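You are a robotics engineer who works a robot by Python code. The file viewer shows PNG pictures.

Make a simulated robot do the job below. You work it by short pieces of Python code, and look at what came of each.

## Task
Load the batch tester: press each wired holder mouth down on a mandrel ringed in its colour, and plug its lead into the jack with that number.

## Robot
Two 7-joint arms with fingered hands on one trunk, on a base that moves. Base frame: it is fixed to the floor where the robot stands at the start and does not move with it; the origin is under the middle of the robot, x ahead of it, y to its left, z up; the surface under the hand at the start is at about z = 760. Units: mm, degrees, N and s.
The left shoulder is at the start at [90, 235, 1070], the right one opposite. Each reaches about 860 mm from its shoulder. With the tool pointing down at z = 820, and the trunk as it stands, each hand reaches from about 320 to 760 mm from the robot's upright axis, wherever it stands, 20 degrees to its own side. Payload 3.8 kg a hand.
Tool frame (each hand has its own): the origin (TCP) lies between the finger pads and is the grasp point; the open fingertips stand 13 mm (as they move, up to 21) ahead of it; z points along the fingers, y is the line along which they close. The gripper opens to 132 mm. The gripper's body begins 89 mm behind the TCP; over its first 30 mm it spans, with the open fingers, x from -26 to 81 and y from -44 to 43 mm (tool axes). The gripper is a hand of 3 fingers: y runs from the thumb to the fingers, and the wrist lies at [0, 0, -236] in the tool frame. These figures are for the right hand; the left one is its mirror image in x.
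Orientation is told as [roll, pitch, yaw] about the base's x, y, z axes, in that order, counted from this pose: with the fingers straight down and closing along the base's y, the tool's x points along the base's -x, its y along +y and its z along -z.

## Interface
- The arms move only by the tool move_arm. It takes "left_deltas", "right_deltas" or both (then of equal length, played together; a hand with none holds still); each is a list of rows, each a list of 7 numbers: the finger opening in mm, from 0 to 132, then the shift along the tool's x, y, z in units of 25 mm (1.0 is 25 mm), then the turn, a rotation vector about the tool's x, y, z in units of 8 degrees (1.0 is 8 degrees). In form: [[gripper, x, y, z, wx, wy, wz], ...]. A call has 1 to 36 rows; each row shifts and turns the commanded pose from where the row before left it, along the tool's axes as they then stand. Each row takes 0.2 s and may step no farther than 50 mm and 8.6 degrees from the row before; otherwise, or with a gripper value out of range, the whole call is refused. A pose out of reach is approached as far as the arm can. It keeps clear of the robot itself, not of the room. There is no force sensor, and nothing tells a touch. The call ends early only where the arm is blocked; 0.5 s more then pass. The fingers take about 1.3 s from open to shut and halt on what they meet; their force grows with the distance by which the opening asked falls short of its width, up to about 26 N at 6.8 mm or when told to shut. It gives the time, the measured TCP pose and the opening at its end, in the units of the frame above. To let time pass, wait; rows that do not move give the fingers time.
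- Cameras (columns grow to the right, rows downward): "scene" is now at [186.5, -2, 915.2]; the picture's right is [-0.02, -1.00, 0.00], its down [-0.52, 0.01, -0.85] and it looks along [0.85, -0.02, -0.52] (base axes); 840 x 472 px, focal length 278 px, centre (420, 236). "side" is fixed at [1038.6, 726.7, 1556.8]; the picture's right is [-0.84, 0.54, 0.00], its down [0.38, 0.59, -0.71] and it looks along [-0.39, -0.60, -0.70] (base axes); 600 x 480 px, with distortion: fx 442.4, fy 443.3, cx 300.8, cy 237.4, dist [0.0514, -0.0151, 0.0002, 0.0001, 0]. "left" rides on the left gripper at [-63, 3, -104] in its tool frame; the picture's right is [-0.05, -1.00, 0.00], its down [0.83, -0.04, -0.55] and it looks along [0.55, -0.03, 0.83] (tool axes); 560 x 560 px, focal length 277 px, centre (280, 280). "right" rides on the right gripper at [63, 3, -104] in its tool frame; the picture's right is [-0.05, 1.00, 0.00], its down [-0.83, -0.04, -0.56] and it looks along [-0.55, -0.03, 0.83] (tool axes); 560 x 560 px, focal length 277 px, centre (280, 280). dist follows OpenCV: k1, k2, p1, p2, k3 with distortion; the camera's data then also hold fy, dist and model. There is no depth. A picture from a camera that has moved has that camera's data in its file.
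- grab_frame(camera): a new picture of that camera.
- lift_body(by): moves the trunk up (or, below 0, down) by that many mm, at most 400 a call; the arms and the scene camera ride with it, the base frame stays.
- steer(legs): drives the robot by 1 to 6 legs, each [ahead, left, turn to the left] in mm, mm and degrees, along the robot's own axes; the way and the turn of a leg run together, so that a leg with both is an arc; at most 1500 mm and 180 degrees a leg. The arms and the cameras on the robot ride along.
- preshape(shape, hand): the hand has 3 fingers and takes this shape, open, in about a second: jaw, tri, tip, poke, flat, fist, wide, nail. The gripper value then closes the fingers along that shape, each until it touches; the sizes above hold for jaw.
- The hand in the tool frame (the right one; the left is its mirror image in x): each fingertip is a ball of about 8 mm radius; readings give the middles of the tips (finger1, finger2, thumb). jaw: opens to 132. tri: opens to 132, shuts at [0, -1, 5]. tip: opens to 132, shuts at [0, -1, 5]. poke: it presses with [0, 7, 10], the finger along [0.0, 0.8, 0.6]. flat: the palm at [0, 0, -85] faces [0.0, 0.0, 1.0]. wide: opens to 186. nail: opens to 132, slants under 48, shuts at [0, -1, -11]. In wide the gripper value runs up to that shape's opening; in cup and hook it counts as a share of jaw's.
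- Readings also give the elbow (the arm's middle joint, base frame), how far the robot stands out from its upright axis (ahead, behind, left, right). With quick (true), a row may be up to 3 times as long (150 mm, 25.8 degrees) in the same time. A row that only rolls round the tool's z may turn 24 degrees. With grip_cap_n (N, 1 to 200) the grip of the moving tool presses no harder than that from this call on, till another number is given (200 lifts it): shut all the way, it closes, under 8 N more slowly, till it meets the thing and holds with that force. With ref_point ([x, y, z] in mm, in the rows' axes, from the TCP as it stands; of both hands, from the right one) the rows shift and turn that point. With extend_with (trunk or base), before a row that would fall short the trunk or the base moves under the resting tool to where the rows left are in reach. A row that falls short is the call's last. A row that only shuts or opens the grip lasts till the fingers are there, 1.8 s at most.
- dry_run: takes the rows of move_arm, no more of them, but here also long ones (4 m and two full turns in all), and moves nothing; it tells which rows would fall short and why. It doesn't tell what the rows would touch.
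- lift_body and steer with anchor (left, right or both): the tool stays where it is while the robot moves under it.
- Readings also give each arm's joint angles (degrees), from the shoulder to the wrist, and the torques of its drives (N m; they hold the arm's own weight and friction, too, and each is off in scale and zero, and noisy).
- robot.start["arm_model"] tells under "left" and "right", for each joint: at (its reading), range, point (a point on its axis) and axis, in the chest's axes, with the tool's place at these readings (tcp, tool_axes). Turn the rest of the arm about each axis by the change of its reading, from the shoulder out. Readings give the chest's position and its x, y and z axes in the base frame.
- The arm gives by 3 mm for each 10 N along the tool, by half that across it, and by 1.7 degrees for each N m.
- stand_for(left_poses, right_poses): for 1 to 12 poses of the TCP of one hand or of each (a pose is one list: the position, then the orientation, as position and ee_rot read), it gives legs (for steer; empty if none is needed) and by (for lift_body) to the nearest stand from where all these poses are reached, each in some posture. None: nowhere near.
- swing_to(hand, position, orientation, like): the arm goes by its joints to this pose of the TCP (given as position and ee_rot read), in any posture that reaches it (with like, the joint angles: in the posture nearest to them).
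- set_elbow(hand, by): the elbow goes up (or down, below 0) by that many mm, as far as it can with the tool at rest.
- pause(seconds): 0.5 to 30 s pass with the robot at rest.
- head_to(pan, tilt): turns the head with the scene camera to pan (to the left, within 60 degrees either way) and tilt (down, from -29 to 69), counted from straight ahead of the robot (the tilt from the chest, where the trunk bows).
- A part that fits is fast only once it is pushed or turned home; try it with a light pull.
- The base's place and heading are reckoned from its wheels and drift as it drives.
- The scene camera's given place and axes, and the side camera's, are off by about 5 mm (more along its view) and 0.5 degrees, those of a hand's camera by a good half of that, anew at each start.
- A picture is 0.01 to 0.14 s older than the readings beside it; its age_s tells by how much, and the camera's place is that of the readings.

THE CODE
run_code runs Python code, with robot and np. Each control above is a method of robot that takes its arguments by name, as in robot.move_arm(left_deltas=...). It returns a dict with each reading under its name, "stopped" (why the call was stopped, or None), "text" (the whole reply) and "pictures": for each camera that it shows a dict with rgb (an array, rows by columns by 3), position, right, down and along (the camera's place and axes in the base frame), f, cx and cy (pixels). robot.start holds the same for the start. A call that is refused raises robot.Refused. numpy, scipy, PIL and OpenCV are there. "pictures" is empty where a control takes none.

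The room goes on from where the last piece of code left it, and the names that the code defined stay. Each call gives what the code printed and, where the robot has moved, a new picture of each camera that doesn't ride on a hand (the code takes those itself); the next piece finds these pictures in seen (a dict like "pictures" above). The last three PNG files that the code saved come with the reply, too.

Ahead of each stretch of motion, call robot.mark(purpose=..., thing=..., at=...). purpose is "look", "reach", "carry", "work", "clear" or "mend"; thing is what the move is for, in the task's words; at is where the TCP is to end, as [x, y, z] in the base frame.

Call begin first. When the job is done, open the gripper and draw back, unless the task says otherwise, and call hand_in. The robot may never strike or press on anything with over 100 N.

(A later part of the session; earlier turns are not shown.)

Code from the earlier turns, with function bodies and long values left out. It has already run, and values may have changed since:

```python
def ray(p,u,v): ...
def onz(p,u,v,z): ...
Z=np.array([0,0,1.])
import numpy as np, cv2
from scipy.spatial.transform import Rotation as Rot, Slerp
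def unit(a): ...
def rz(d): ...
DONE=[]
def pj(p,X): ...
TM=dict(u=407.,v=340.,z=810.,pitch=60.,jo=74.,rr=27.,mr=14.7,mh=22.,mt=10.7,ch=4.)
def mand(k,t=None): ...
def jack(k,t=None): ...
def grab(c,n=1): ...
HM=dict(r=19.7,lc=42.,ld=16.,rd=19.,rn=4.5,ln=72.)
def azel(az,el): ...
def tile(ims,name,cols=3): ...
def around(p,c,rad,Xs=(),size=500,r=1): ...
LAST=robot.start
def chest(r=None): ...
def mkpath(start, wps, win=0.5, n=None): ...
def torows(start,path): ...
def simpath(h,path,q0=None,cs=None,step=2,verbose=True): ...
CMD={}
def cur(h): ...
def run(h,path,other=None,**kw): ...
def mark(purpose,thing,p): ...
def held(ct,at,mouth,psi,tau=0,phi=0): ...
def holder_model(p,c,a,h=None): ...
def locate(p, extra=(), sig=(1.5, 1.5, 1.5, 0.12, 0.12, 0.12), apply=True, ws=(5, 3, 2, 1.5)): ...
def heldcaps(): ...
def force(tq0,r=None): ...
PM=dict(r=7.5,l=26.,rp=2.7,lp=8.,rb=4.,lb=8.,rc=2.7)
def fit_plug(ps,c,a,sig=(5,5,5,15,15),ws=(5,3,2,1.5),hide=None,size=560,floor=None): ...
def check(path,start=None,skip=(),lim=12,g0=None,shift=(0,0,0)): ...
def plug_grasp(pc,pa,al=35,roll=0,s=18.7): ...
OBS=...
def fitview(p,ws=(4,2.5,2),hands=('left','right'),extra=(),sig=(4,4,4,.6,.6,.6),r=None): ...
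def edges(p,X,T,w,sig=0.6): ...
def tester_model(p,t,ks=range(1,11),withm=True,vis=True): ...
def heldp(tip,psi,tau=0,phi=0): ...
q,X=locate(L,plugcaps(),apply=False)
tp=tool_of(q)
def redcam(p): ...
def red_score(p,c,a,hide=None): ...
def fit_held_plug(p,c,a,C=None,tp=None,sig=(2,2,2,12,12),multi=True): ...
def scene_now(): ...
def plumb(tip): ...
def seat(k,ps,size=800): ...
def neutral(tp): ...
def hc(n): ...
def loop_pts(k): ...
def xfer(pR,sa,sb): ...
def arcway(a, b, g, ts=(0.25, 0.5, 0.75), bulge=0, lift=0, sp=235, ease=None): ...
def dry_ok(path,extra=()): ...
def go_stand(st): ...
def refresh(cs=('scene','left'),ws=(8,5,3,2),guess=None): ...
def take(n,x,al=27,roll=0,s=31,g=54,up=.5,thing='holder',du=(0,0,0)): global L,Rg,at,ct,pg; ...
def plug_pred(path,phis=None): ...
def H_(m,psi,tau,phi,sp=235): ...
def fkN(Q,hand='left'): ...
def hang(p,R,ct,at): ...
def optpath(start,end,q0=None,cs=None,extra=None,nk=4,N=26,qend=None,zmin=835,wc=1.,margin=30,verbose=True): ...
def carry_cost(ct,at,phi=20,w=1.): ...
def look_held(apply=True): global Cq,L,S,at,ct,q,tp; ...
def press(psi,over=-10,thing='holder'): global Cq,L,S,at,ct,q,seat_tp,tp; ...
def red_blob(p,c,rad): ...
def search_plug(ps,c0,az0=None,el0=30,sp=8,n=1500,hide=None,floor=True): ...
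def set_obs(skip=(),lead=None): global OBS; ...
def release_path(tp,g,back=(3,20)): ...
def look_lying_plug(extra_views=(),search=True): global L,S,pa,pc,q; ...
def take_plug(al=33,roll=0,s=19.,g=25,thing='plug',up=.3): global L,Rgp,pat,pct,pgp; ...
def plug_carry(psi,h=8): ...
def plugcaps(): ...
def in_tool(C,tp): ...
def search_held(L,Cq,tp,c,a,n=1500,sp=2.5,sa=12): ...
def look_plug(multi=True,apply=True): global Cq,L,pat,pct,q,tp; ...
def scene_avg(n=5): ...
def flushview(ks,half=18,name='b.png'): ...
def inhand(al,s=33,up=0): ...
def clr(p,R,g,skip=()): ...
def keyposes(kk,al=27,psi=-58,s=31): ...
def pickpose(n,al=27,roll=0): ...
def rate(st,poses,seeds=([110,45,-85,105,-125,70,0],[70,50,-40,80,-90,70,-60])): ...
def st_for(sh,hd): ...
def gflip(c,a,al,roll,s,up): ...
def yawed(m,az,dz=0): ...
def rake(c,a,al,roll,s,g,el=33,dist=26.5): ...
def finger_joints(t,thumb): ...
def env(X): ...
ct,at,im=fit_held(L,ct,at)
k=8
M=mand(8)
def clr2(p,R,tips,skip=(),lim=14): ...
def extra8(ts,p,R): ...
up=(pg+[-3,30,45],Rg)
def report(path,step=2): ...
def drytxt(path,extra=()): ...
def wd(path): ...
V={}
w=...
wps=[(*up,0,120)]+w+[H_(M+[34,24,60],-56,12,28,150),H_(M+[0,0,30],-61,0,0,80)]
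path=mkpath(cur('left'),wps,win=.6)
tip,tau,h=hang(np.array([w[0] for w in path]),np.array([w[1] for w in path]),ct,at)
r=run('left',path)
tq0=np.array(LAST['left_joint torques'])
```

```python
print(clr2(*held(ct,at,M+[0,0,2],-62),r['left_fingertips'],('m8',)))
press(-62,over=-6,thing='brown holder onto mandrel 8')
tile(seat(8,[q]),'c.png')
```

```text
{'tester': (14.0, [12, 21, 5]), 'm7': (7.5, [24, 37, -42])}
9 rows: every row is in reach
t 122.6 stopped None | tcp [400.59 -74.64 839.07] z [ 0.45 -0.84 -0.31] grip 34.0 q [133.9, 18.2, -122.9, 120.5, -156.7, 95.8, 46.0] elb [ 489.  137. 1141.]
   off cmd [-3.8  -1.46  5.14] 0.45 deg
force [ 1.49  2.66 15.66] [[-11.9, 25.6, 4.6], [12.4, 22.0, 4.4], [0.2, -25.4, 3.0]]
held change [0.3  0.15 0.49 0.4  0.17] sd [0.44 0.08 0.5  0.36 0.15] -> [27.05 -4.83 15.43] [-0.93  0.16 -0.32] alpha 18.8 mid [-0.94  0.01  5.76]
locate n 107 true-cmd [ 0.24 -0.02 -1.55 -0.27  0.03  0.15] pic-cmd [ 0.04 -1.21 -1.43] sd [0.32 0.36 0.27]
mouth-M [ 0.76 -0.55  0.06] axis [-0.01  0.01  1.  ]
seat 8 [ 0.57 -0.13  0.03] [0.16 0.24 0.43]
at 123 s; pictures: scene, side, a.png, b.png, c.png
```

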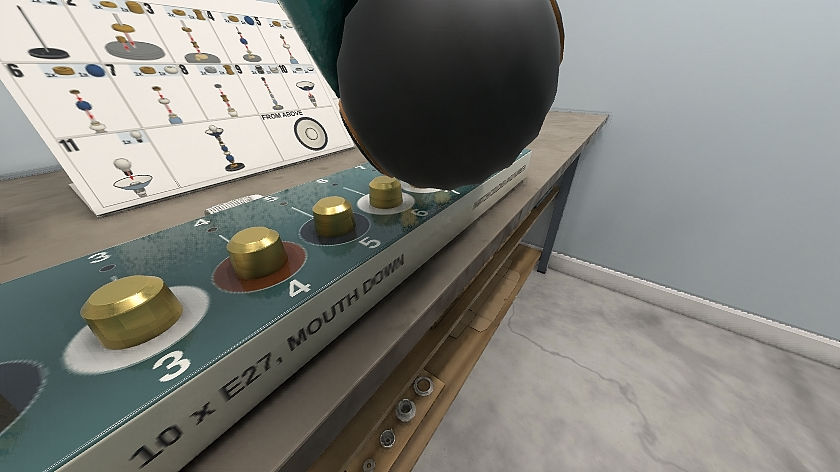

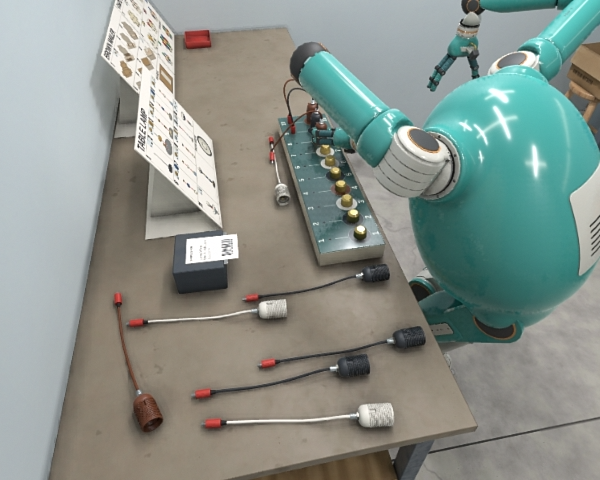

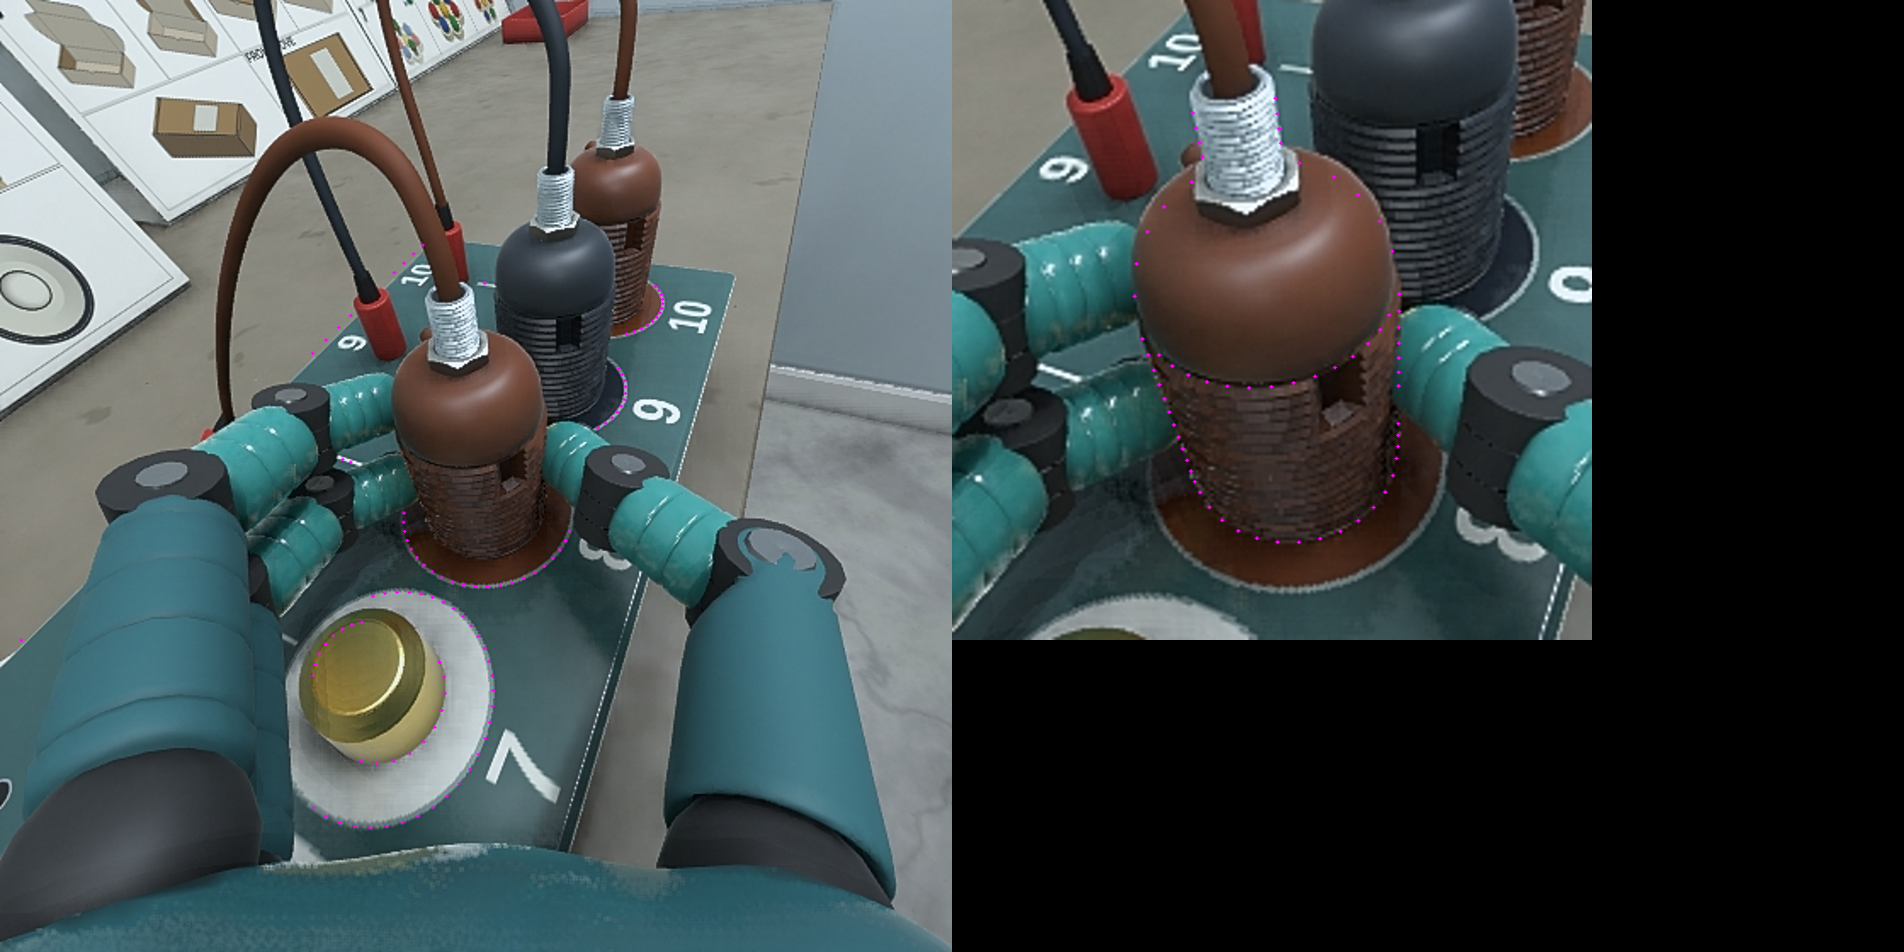

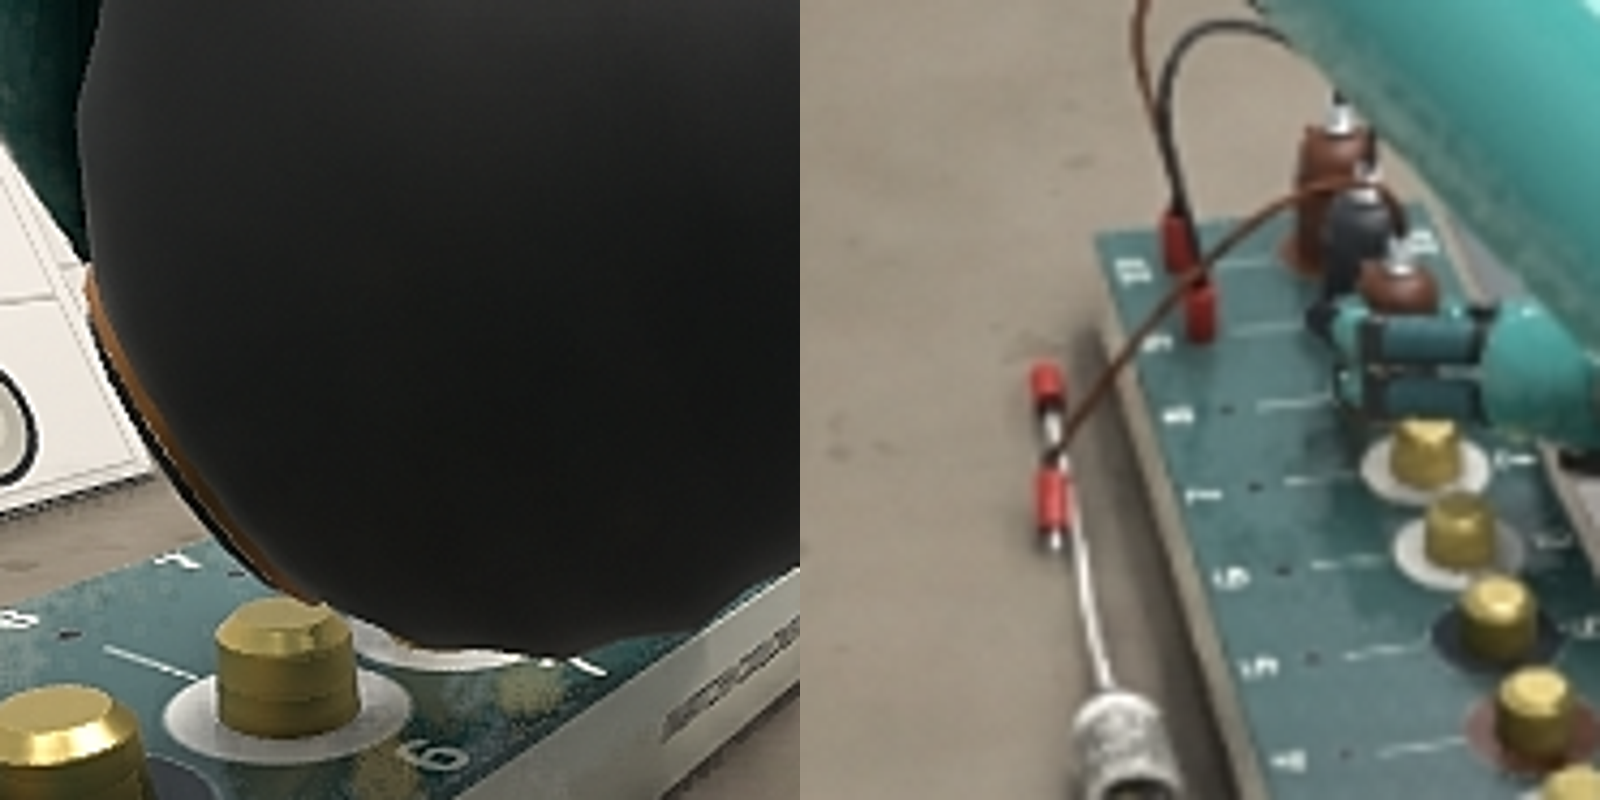

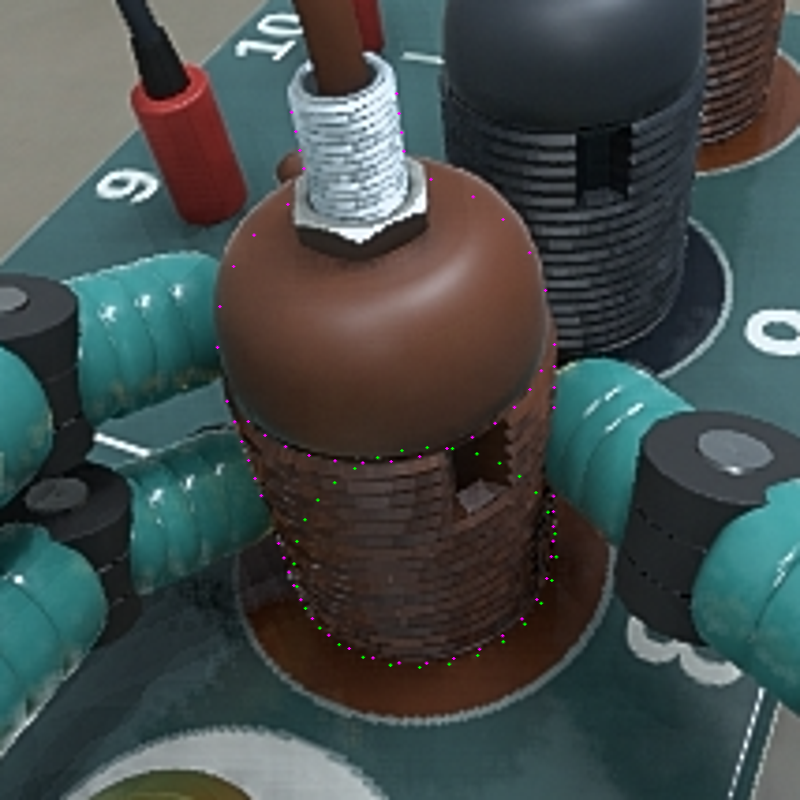

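```python
DONE.append(8)
Ls=grab('left',4);q_,X=locate(Ls,heldcaps(),apply=False,sig=(2.5,2.5,2.5,.15,.15,.15),ws=(9,5,3,1.5)) if False else (q,None)
q2=dict(q);q2['rgb']=Ls['rgb'];q2={k_:v for k_,v in q2.items() if not k_.startswith('sm')}
ims=[]
for kk in (9,10):
    c0=mand(kk)
    ims.append(around(q2,c0+[0,0,32],48,[np.r_[holder_model(q2,c0,Z)[0]],np.r_[holder_model(q2,c0+[0,0,2.6],Z)[0]]],900))
tile([np.clip((i/255.)**.7*255,0,255).astype(np.uint8) for i in ims],'a.png')
print(HM,TM if 'TM' in globals() else None)
```

```text
{'r': 18.9, 'lc': 42.5, 'ld': 16.5, 'rd': 18.5, 'rn': 4.8, 'ln': 72.5, 'lb': 42.5, 'rb': 18.5} {'u': 406.6, 'v': 341.9, 'z': 809.4, 'pitch': 60.0, 'jo': 74.7, 'rr': 26.7, 'mr': 15.1, 'mh': 22.3, 'mt': 9.8, 'ch': 4.0, 'rw': 27.0, 'rj': 3.55, 'be': 515.0}
at 123 s; pictures: a.png
```

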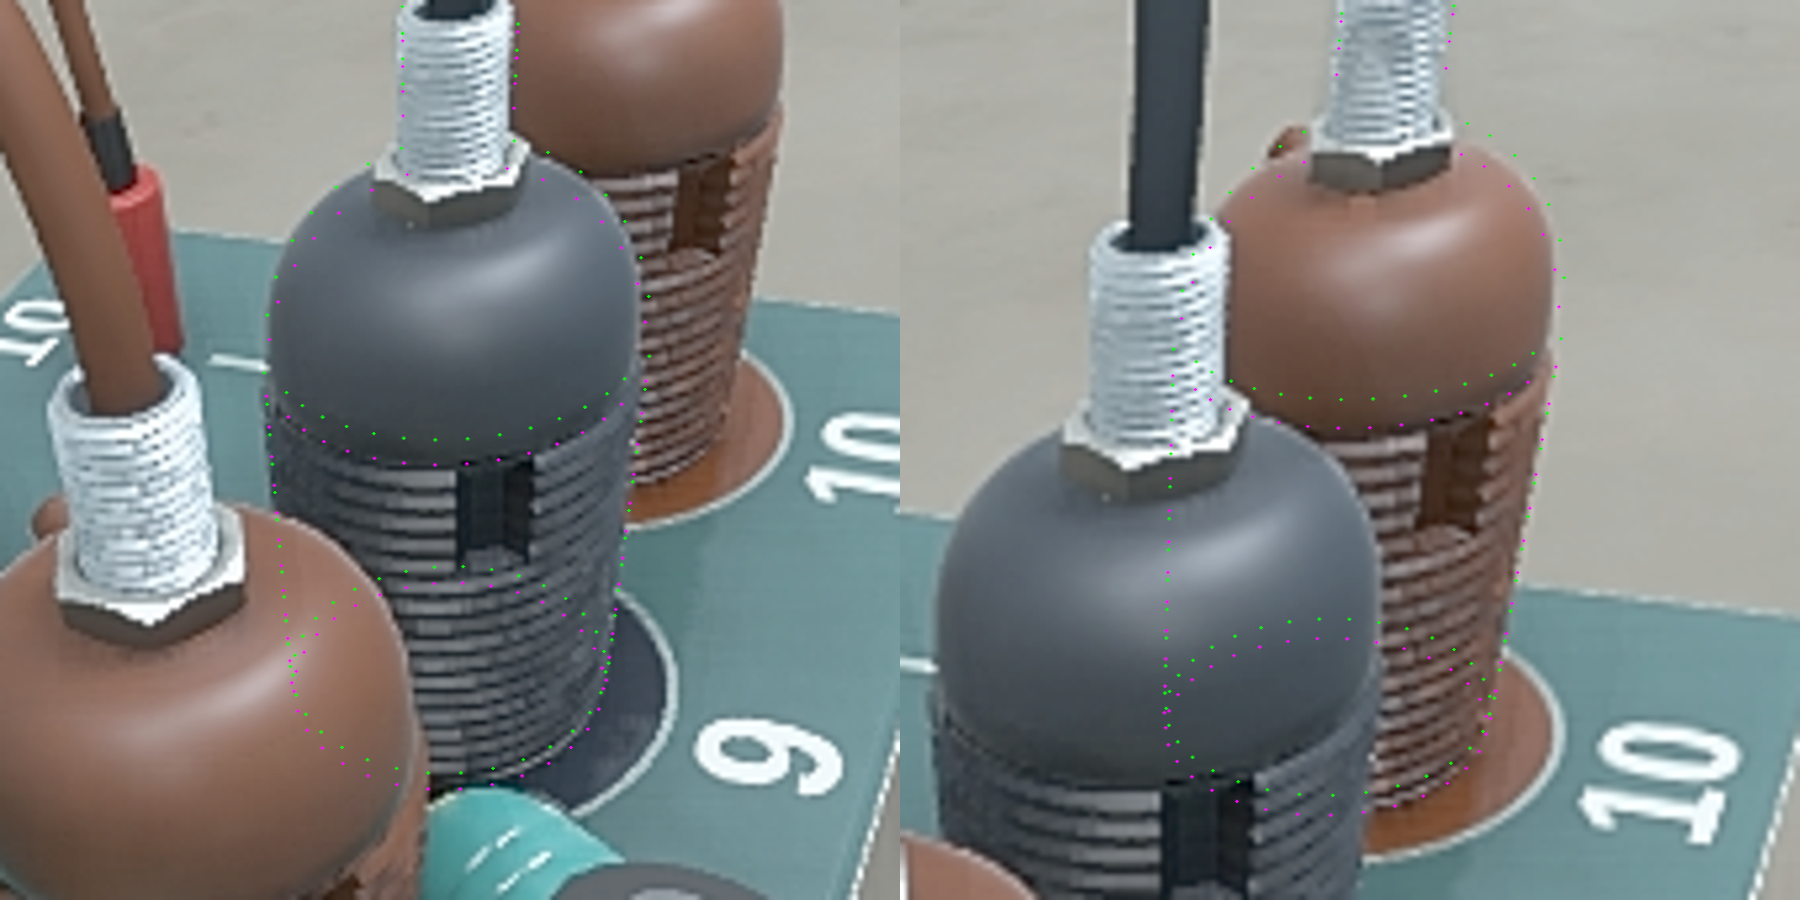

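```python
S=grab('side',4);q_seat=q
c0=onz(S,*pj(S,np.array([562.,-50,772])),772);print(c0)
pc,pa=search_plug([S],np.array([563.,-45,772]),-95,28,8,1500)
pc,pa,ims=fit_plug([S],pc,pa,ws=(2,1.5),floor=True);tile(ims,'a.png');print(pc,pa,pc+18.7*pa)
```

```text
[562.   -50.05 772.  ]
[(np.float64(14.2), [560.0, -68.0, 781.0, -101.0, 83.0]), (np.float64(14.2), [560.0, -68.0, 781.0, -93.0, 83.0]), (np.float64(14.2), [560.0, -68.0, 781.0, -125.0, 88.0])]
plug mid [558.96 -68.35 781.17] axis [-0.05 -0.25  0.97] az -101 el 75 tip [560.01 -62.93 760.5 ] sd [ 0.73  4.1   2.93  3.32 12.14]
[559.6  -65.06 768.61] [-0.05 -0.25  0.97] [558.68 -69.8  786.68]
at 123 s; pictures: a.png
```

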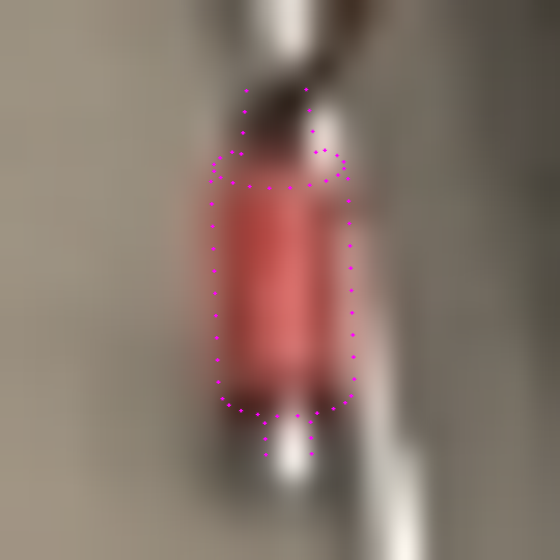

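```python
pa=azel(-94,30);mid=onz(S,*pj(S,np.array([558.96,-68.35,781.17])),771);pc=mid-13*pa;print(pc)
def to_plug(al=37,roll=10,g=25,back=62,side=70,gr=45):
    pgp,Rgp=plug_grasp(pc,pa,al,roll,18.5);pre=pgp-back*Rgp[:,2]
    path1,pn,Rn=release_path(seat_tp,gr);Rm=Slerp([0,1],Rot.from_matrix([Rn,Rgp]));f=lambda t:Rm(t).as_matrix()
    w1=[(pn-8*Rn[:,2]+[0,0,16],Rn,gr,90),(pn+[0,side*.75,48],f(.08),gr,170)]
    a=w1[-1][0];w2=[(np.array([a[0]*.6+pre[0]*.4,max(a[1],pre[1]+50)+18,905]),f(.45),g+6,200),(pre+[-8,42,28],f(.88),g,200),(pre,Rgp,g,130)]
    pA=mkpath((pn,Rn),w1,win=.35);pB=mkpath(pA[-1][:2],w2,win=.5);whole=mkpath((pn,Rn),w1+w2,win=.45)
    set_obs(lead=(k,pc+34*pa));check(whole,start=(pn,Rn),g0=gr,lim=15)
    return path1,whole,pgp,Rgp
path1,whole,pgp,Rgp=to_plug();simpath('left',whole,step=3);print(drytxt(path1+whole,[(pgp-30*Rgp[:,2],Rgp,25),(pgp,Rgp,25)]));print(clr(pgp,Rgp,25))
```

```text
[557.95 -72.01 764.5 ]
hand clearance {'tester': (14.0, 0, [36, 0, -90]), 'm7': (9.1, 0, [23, 39, -42]), 'm8': (2.1, 0, [-12, 31, 5]), 'lead': (9.6, 15, [0, -21, 4])}
2 [402. -46. 872.] [ 142.   22. -123.  130. -151.   93.   48.] e0.0 ('trunk', 'fore', 41) [ 488.  154. 1191.]
5 [437. -12. 897.] [ 154.   42. -125.  137. -141.   64.   31.] e0.0 ('trunk', 'fore', 77) [ 548.  243. 1271.]
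8 [486. -13. 898.] [ 152.   57. -121.  122. -101.   44.  -25.] e0.1 ('mand', 'hand', 136) [ 605.  306. 1262.]
11 [542. -46. 874.] [ 134.   53. -106.   88.  -67.   64.  -75.] e0.0 ('mand', 'hand', 136) [ 622.  264. 1188.]
14 [565. -94. 842.] [ 124.   30. -102.   42.  -58.   88. -102.] e0.1 ('tester', 'cam', 120) [ 556.  171. 1112.]
15 [565. -97. 839.] [ 124.   28. -102.   37.  -58.   90. -105.] e0.0 ('tester', 'cam', 117) [ 546.  163. 1105.]
every row is in reach
{'table': (1.2, [-12, 21, 5]), 'tester': (0.5, [0, -42, -33]), 'W3lead': (6.8, [0, -21, 4]), 'lead': (-6.9, [0, -47, -56])}
at 123 s; pictures: scene, side
```

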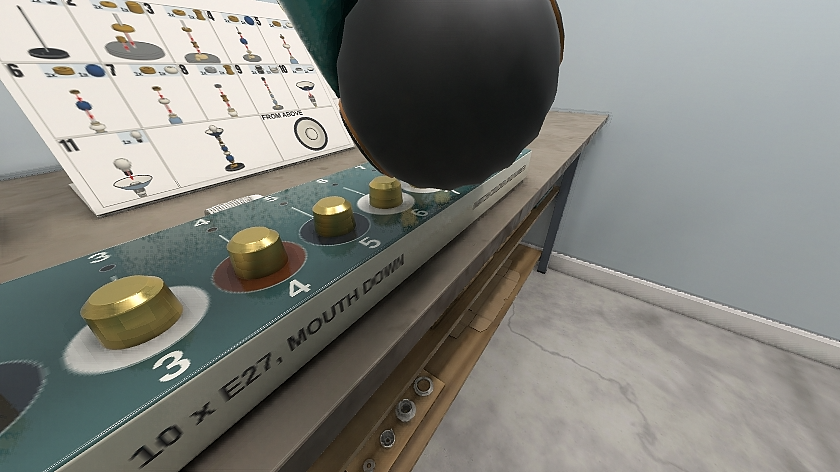

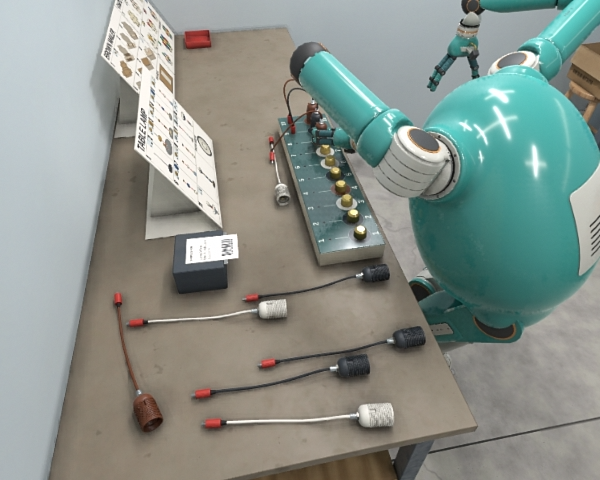

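```python
mark('clear','brown holder on mandrel 8',path1[-1][0]);run('left',path1)
mark('reach','plug of holder 8',pgp);r=run('left',whole);look_lying_plug([S])
```

```text
t 124.4 stopped None | tcp [401.37 -73.6  840.37] z [ 0.44 -0.84 -0.32] grip 44.7 q [134.2, 18.6, -122.6, 121.0, -156.2, 95.3, 45.7] elb [ 489.  141. 1142.]
   off cmd [-3.02 -0.42 -0.01] 0.20 deg
t 128.2 stopped None | tcp [563.37 -96.46 840.37] z [-0.13  0.14 -0.98] grip 23.9 q [123.9, 27.3, -105.2, 36.9, -54.3, 88.3, -105.0] elb [ 542.  162. 1112.]
   off cmd [-2.09  0.7   1.12] 0.37 deg
locate n 219 true-cmd [-1.57  0.9   1.63 -0.01  0.16  0.09] pic-cmd [-1.06  0.85  1.58] sd [0.5  0.39 0.38]
[(np.float64(43.2), [558.0, -77.0, 774.0, -98.0, 31.0]), (np.float64(43.2), [558.0, -77.0, 774.0, -98.0, 32.0]), (np.float64(43.2), [558.0, -77.0, 774.0, -98.0, 32.0])]
plug mid [557.54 -77.43 773.95] axis [-0.13 -0.84  0.53] az -99 el 32 tip [560.35 -59.45 762.69] sd [0.14 0.47 0.67 1.39 0.8 ]
at 128 s; pictures: scene, side, a.png
```

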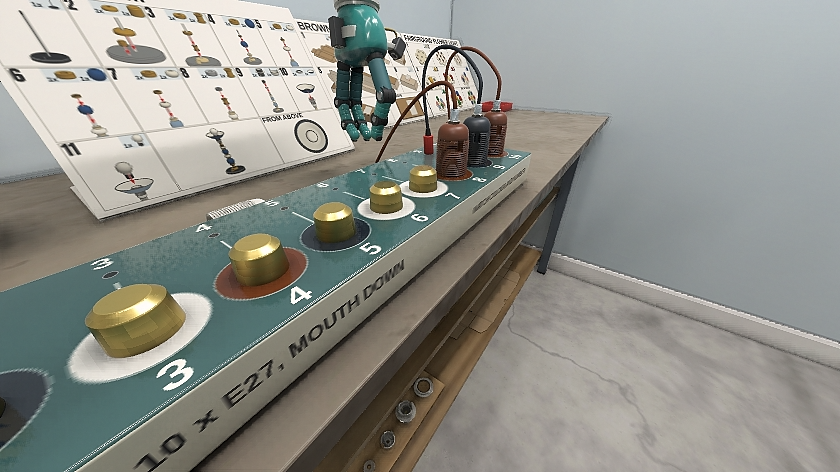

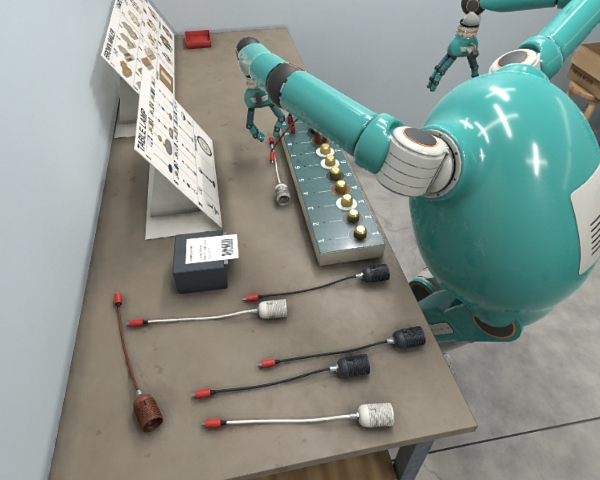

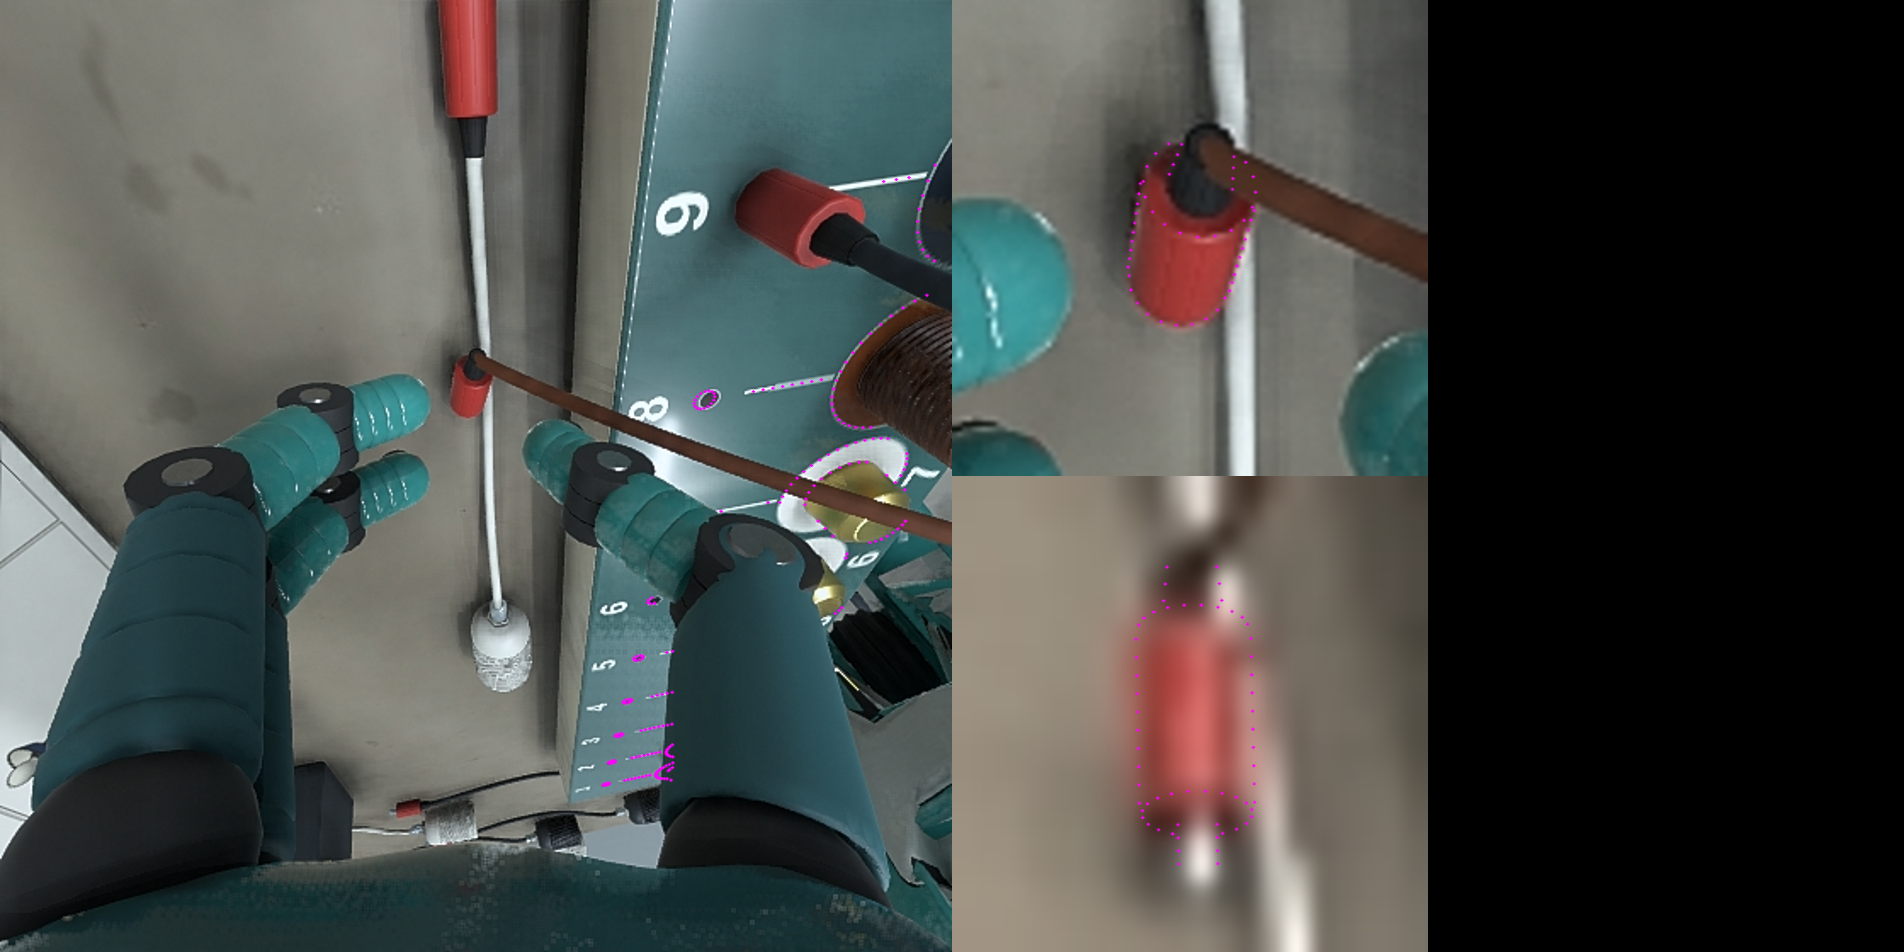

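```python
def rayd(p,px):
    d=ray(p,*px);return unit(d[1] if isinstance(d,tuple) else d)
def onplane(p,px,a,b):
    n=np.cross(np.array(b)-a,Z);d=rayd(p,px);return p['position']+d*((np.array(a)-p['position'])@n)/(d@n)
be=pc+35*pa;Cq=scene_now()
for px in ((490,366),(560,397),(640,428),(720,457),(800,485),(940,530)): print(np.round(onplane(q,(px[0]/1.7,px[1]/1.7),M,be)))
for px in ((378,161),(388,138),(400,115),(415,97),(432,86),(447,86),(455,100)): print('scene',np.round(onplane(Cq,px,M,be)))
set_obs(lead=(k,be));print(np.round(OBS['lead'][0][::4]))
for al,roll,g in ((37,10,24),(37,13,23),(34,10,23),(40,10,23)):
    p,R=plug_grasp(pc+[0,0,.3],pa,al,roll,18.5);print(al,roll,g,np.round(R[:,2],2),clr(p,R,g))
```

```text
[552. -96. 793.]
[534. -93. 816.]
[516. -91. 835.]
[501. -89. 850.]
[488. -88. 863.]
[467. -85. 880.]
scene [548. -95. 796.]
scene [522. -92. 835.]
scene [495. -89. 868.]
scene [468. -85. 891.]
scene [441. -82. 904.]
scene [419. -80. 905.]
scene [408. -78. 892.]
[[407. -78. 884.]
 [410. -78. 904.]
 [418. -80. 913.]
 [432. -81. 914.]
 [448. -83. 908.]
 [467. -85. 895.]
 [487. -88. 877.]
 [507. -90. 855.]
 [527. -93. 831.]
 [544. -95. 805.]]
37 10 24 [-0.12  0.12 -0.99] {'table': (5.0, [-12, 20, 5]), 'tester': (2.1, [0, -38, -28]), 'W3lead': (8.2, [0, -21, 4]), 'lead': (0.3, [-11, -41, -51])}
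37 13 23 [-0.16  0.13 -0.98] {'table': (4.3, [-12, 20, 5]), 'tester': (4.6, [0, -38, -28]), 'W3lead': (8.2, [0, -20, 4]), 'lead': (1.1, [-11, -41, -51])}
34 10 23 [-0.14  0.07 -0.99] {'table': (5.7, [-12, 20, 5]), 'tester': (2.8, [0, -38, -28]), 'W3lead': (7.8, [0, -20, 4]), 'lead': (2.8, [-11, -41, -51])}
40 10 23 [-0.11  0.17 -0.98] {'table': (4.5, [-12, 20, 5]), 'tester': (1.9, [0, -38, -28]), 'W3lead': (7.8, [0, -20, 4]), 'lead': (-2.8, [0, -47, -56])}
at 128 s; pictures: none, as the robot has not moved
```

```python
take_plug(36,13,18.4,23,thing='plug of holder 8')
```

```text
hand clearance {'lead': (0.3, 2, [-9, -37, -11]), 'tester': (4.8, 5, [0, -38, -28]), 'table': (4.5, 5, [-12, 20, 5]), 'W3lead': (8.1, 5, [0, -20, 4])}
8 rows: every row is in reach
t 130.7 stopped None | tcp [554.2  -84.84 780.47] z [-0.16  0.12 -0.98] grip 8.9 q [119.0, 30.8, -104.2, 46.1, -56.5, 79.7, -108.6] elb [ 565.  177. 1090.]
   off cmd [-3.41 -2.34 -1.22] 0.40 deg
[[-11.5, 8.1, 4.0], [12.6, 13.2, 5.1], [-0.2, -10.2, 3.3]]
plug in hand [15.52 -2.23 15.72] [-0.74  0.23 -0.63] alpha 39.3 s=18.7 at [1.69 2.07 3.88] sd [0.77 0.18 1.11 0.93 0.89]
at 131 s; pictures: scene, side, a.png
```

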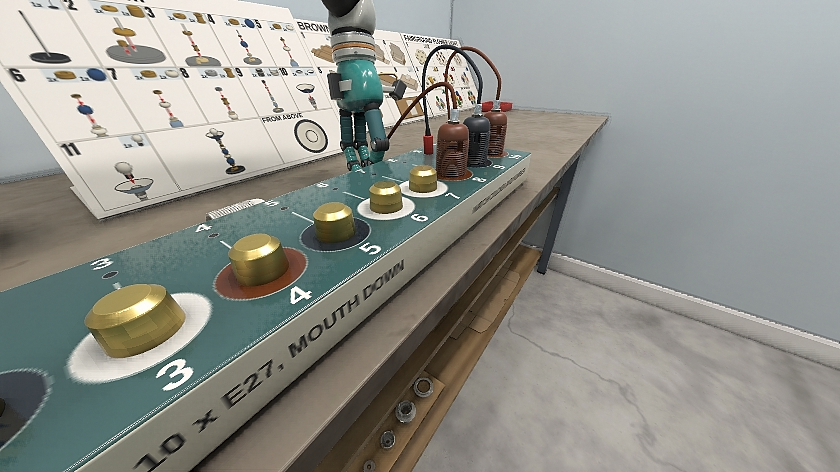

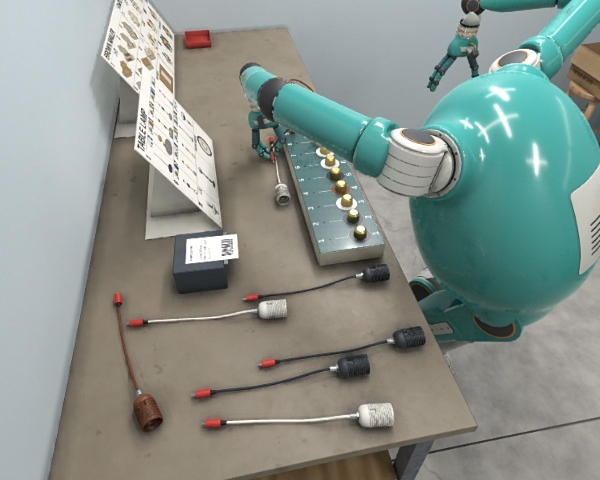

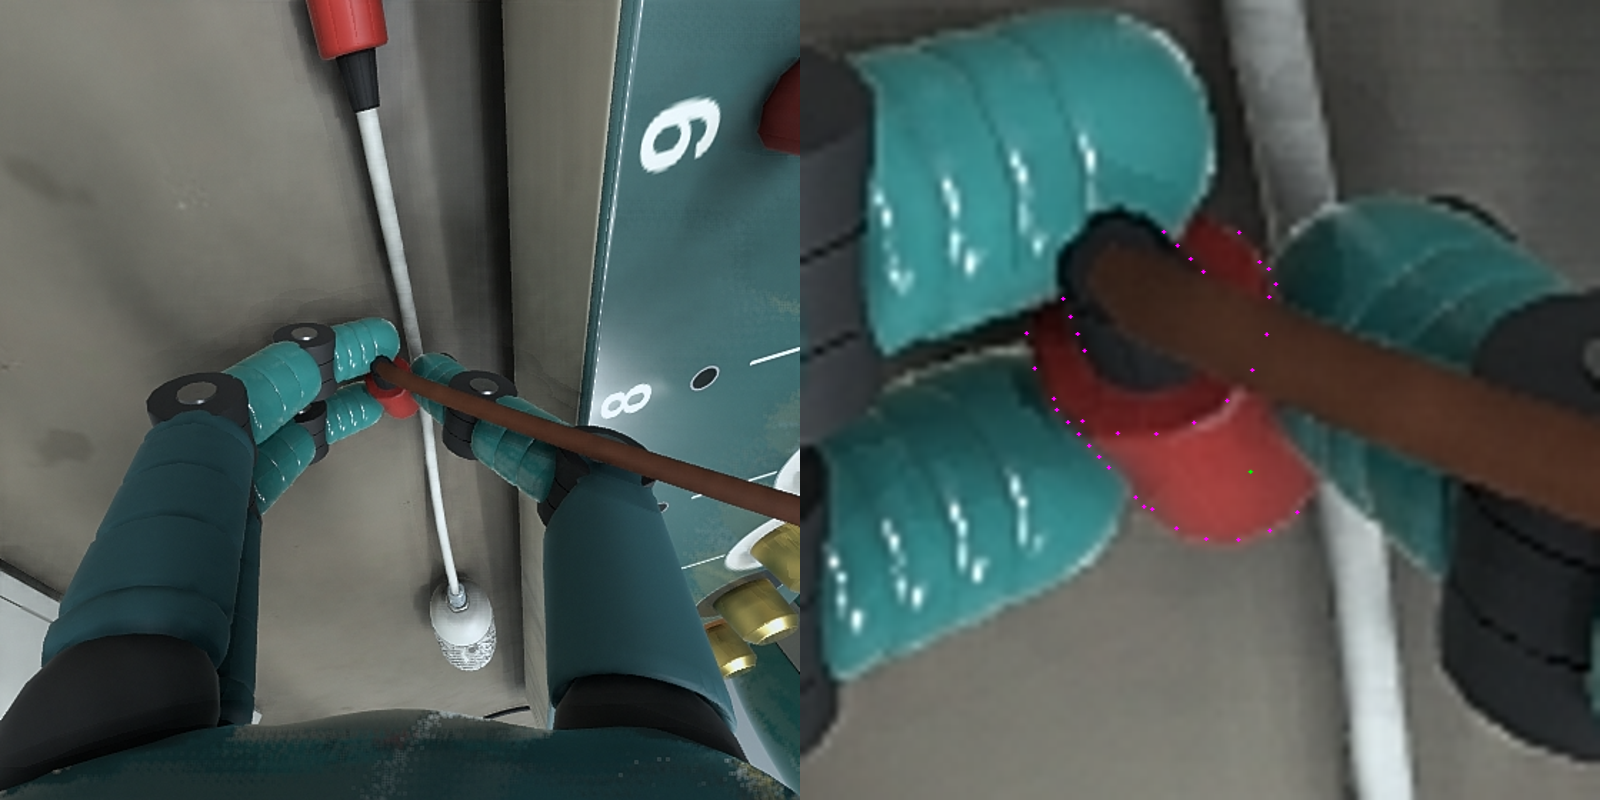

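```python
J=jack(k);set_obs();path=plug_carry(-102,7);dry_ok(path,[(*heldp(J-[0,0,17],-102),0)])
mark('carry','plug of holder 8 to jack 8',path[-1][0]);r=run('left',path);print(r['left_fingertips']);look_plug()
```

```text
hand clearance {'table': (7.0, 0, [-12, 13, 5]), 'tester': (4.4, 12, [12, 13, 5]), 'W3lead': (4.1, 0, [0, -13, 4])}
tip [[557.0, -59.0, 767.0], [557.0, -64.0, 796.0], [540.0, -67.0, 822.0], [517.0, -72.0, 830.0], [494.0, -77.0, 831.0], [482.0, -78.0, 818.0]]
12 rows: every row is in reach
t 133.4 stopped None | tcp [477.16 -75.13 846.47] z [-0.16 -0.75 -0.64] grip 8.3 q [115.0, 64.4, -98.7, 118.2, -141.9, 30.1, -41.8] elb [ 673.  329. 1114.]
   off cmd [-2.22  0.14 -0.26] 0.39 deg
[[-12.4, 6.0, 3.2], [12.6, 13.2, 5.1], [0.3, -10.2, 1.9]]
locate n 158 true-cmd [ 0.44  1.1   1.81  0.28  0.04 -0.15] pic-cmd [-1.18  0.18  1.34] sd [0.36 0.35 0.19]
[np.float64(33.0), np.float64(33.0), np.float64(33.0), np.float64(32.8), np.float64(32.8)]
plug in hand [16.38 -2.12 17.55] [-0.68  0.25 -0.69] alpha 43.5 s=18.7 at [3.63 2.53 4.68] sd [0.24 0.19 0.37 0.67 0.92]
plug in hand [16.38 -2.12 17.54] [-0.68  0.25 -0.69] alpha 43.5 s=18.7 at [3.63 2.53 4.68] sd [0.24 0.19 0.37 0.68 0.91]
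tip-J [ 0.15 -0.26  7.05] axis [0.05 0.06 1.  ]
at 133 s; pictures: scene, side, a.png
```

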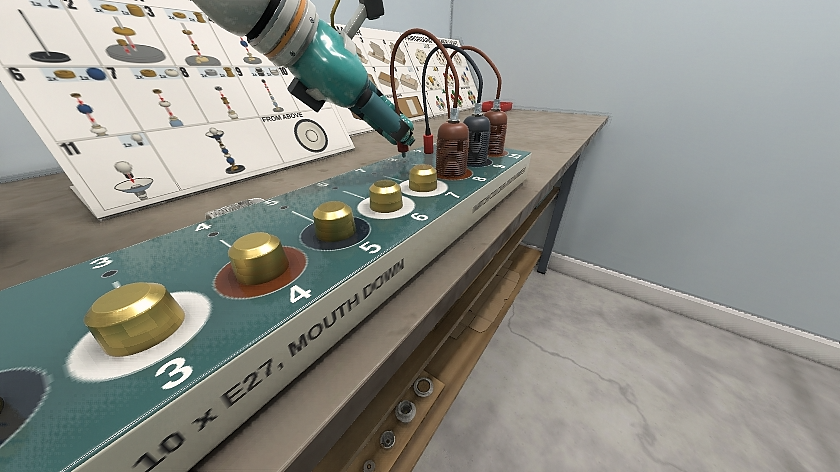

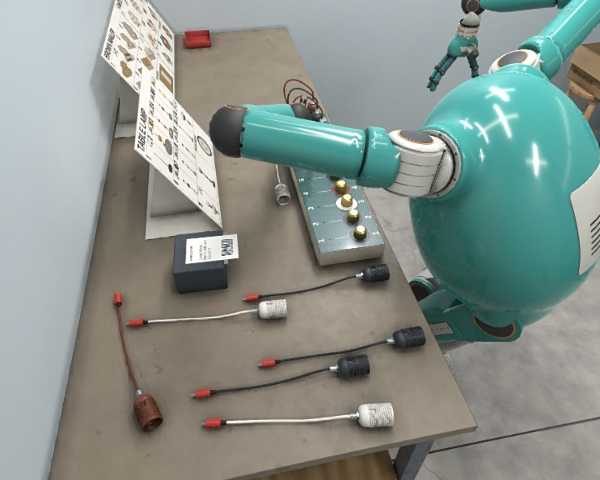

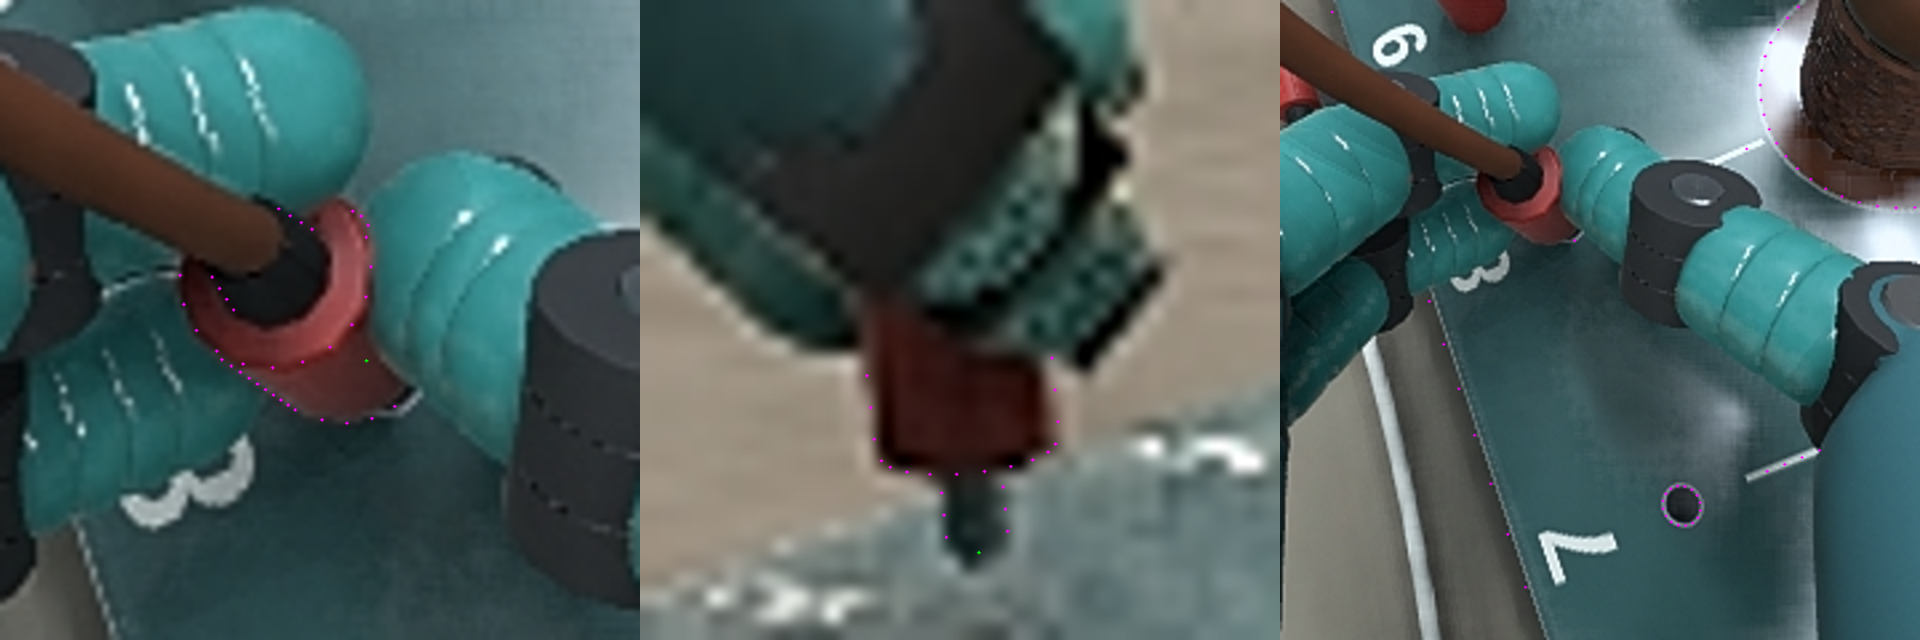

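```python
def plumb_step(h=3.0):
    global tq0
    a1=plumb(J+[0,0,h]);path=mkpath(cur('left'),[(*a1,0,20,14)],win=.25);mark('work','plug of holder %d into jack %d'%(k,k),plumb(J-[0,0,PM['lp']])[0])
    r=run('left',path);print(r['left_fingertips']);look_plug(False);tq0=np.array(LAST['left_joint torques'])
def insert(over=8.5):
    global tp
    a1=plumb(J+[0,0,2]);a0=plumb(J+[0,0,-2]);a2=plumb(J-[0,0,PM['lp']+over])
    path=mkpath(cur('left'),[(*a1,0,8),(*a0,0,12),(*a2,0,18)],win=.2);path+=[path[-1]]
    ok=plumb(J-[0,0,PM['lp']]);dry_ok(path)
    r=run('left',path);print('force',force(tq0),r['left_fingertips'],r['stopped'])
    sv=CMD['left'];CMD['left']=ok;look_plug(False,apply=False);CMD['left']=sv;flushview((k,k+1))
plumb_step()
```

```text
t 134.2 stopped None | tcp [475.97 -78.78 841.87] z [-0.12 -0.72 -0.69] grip 8.3 q [118.9, 62.0, -101.6, 116.9, -136.5, 32.5, -45.0] elb [ 668.  307. 1129.]
   off cmd [-2.07 -2.94 -2.7 ] 0.54 deg
[[-12.4, 6.0, 3.2], [12.6, 13.2, 5.1], [0.3, -10.2, 1.9]]
locate n 161 true-cmd [ 0.34 -0.81 -0.87  0.01 -0.03 -0.04] pic-cmd [-0.15 -1.64 -1.61] sd [0.34 0.34 0.17]
plug in hand [16.61 -1.99 18.08] [-0.68  0.25 -0.69] alpha 43.9 s=18.7 at [3.94 2.6  5.12] sd [0.25 0.21 0.39 0.69 1.  ]
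tip-J [ 0.51 -1.17  1.65] axis [-0.    0.01  1.  ]
at 134 s; pictures: scene, side, a.png
```

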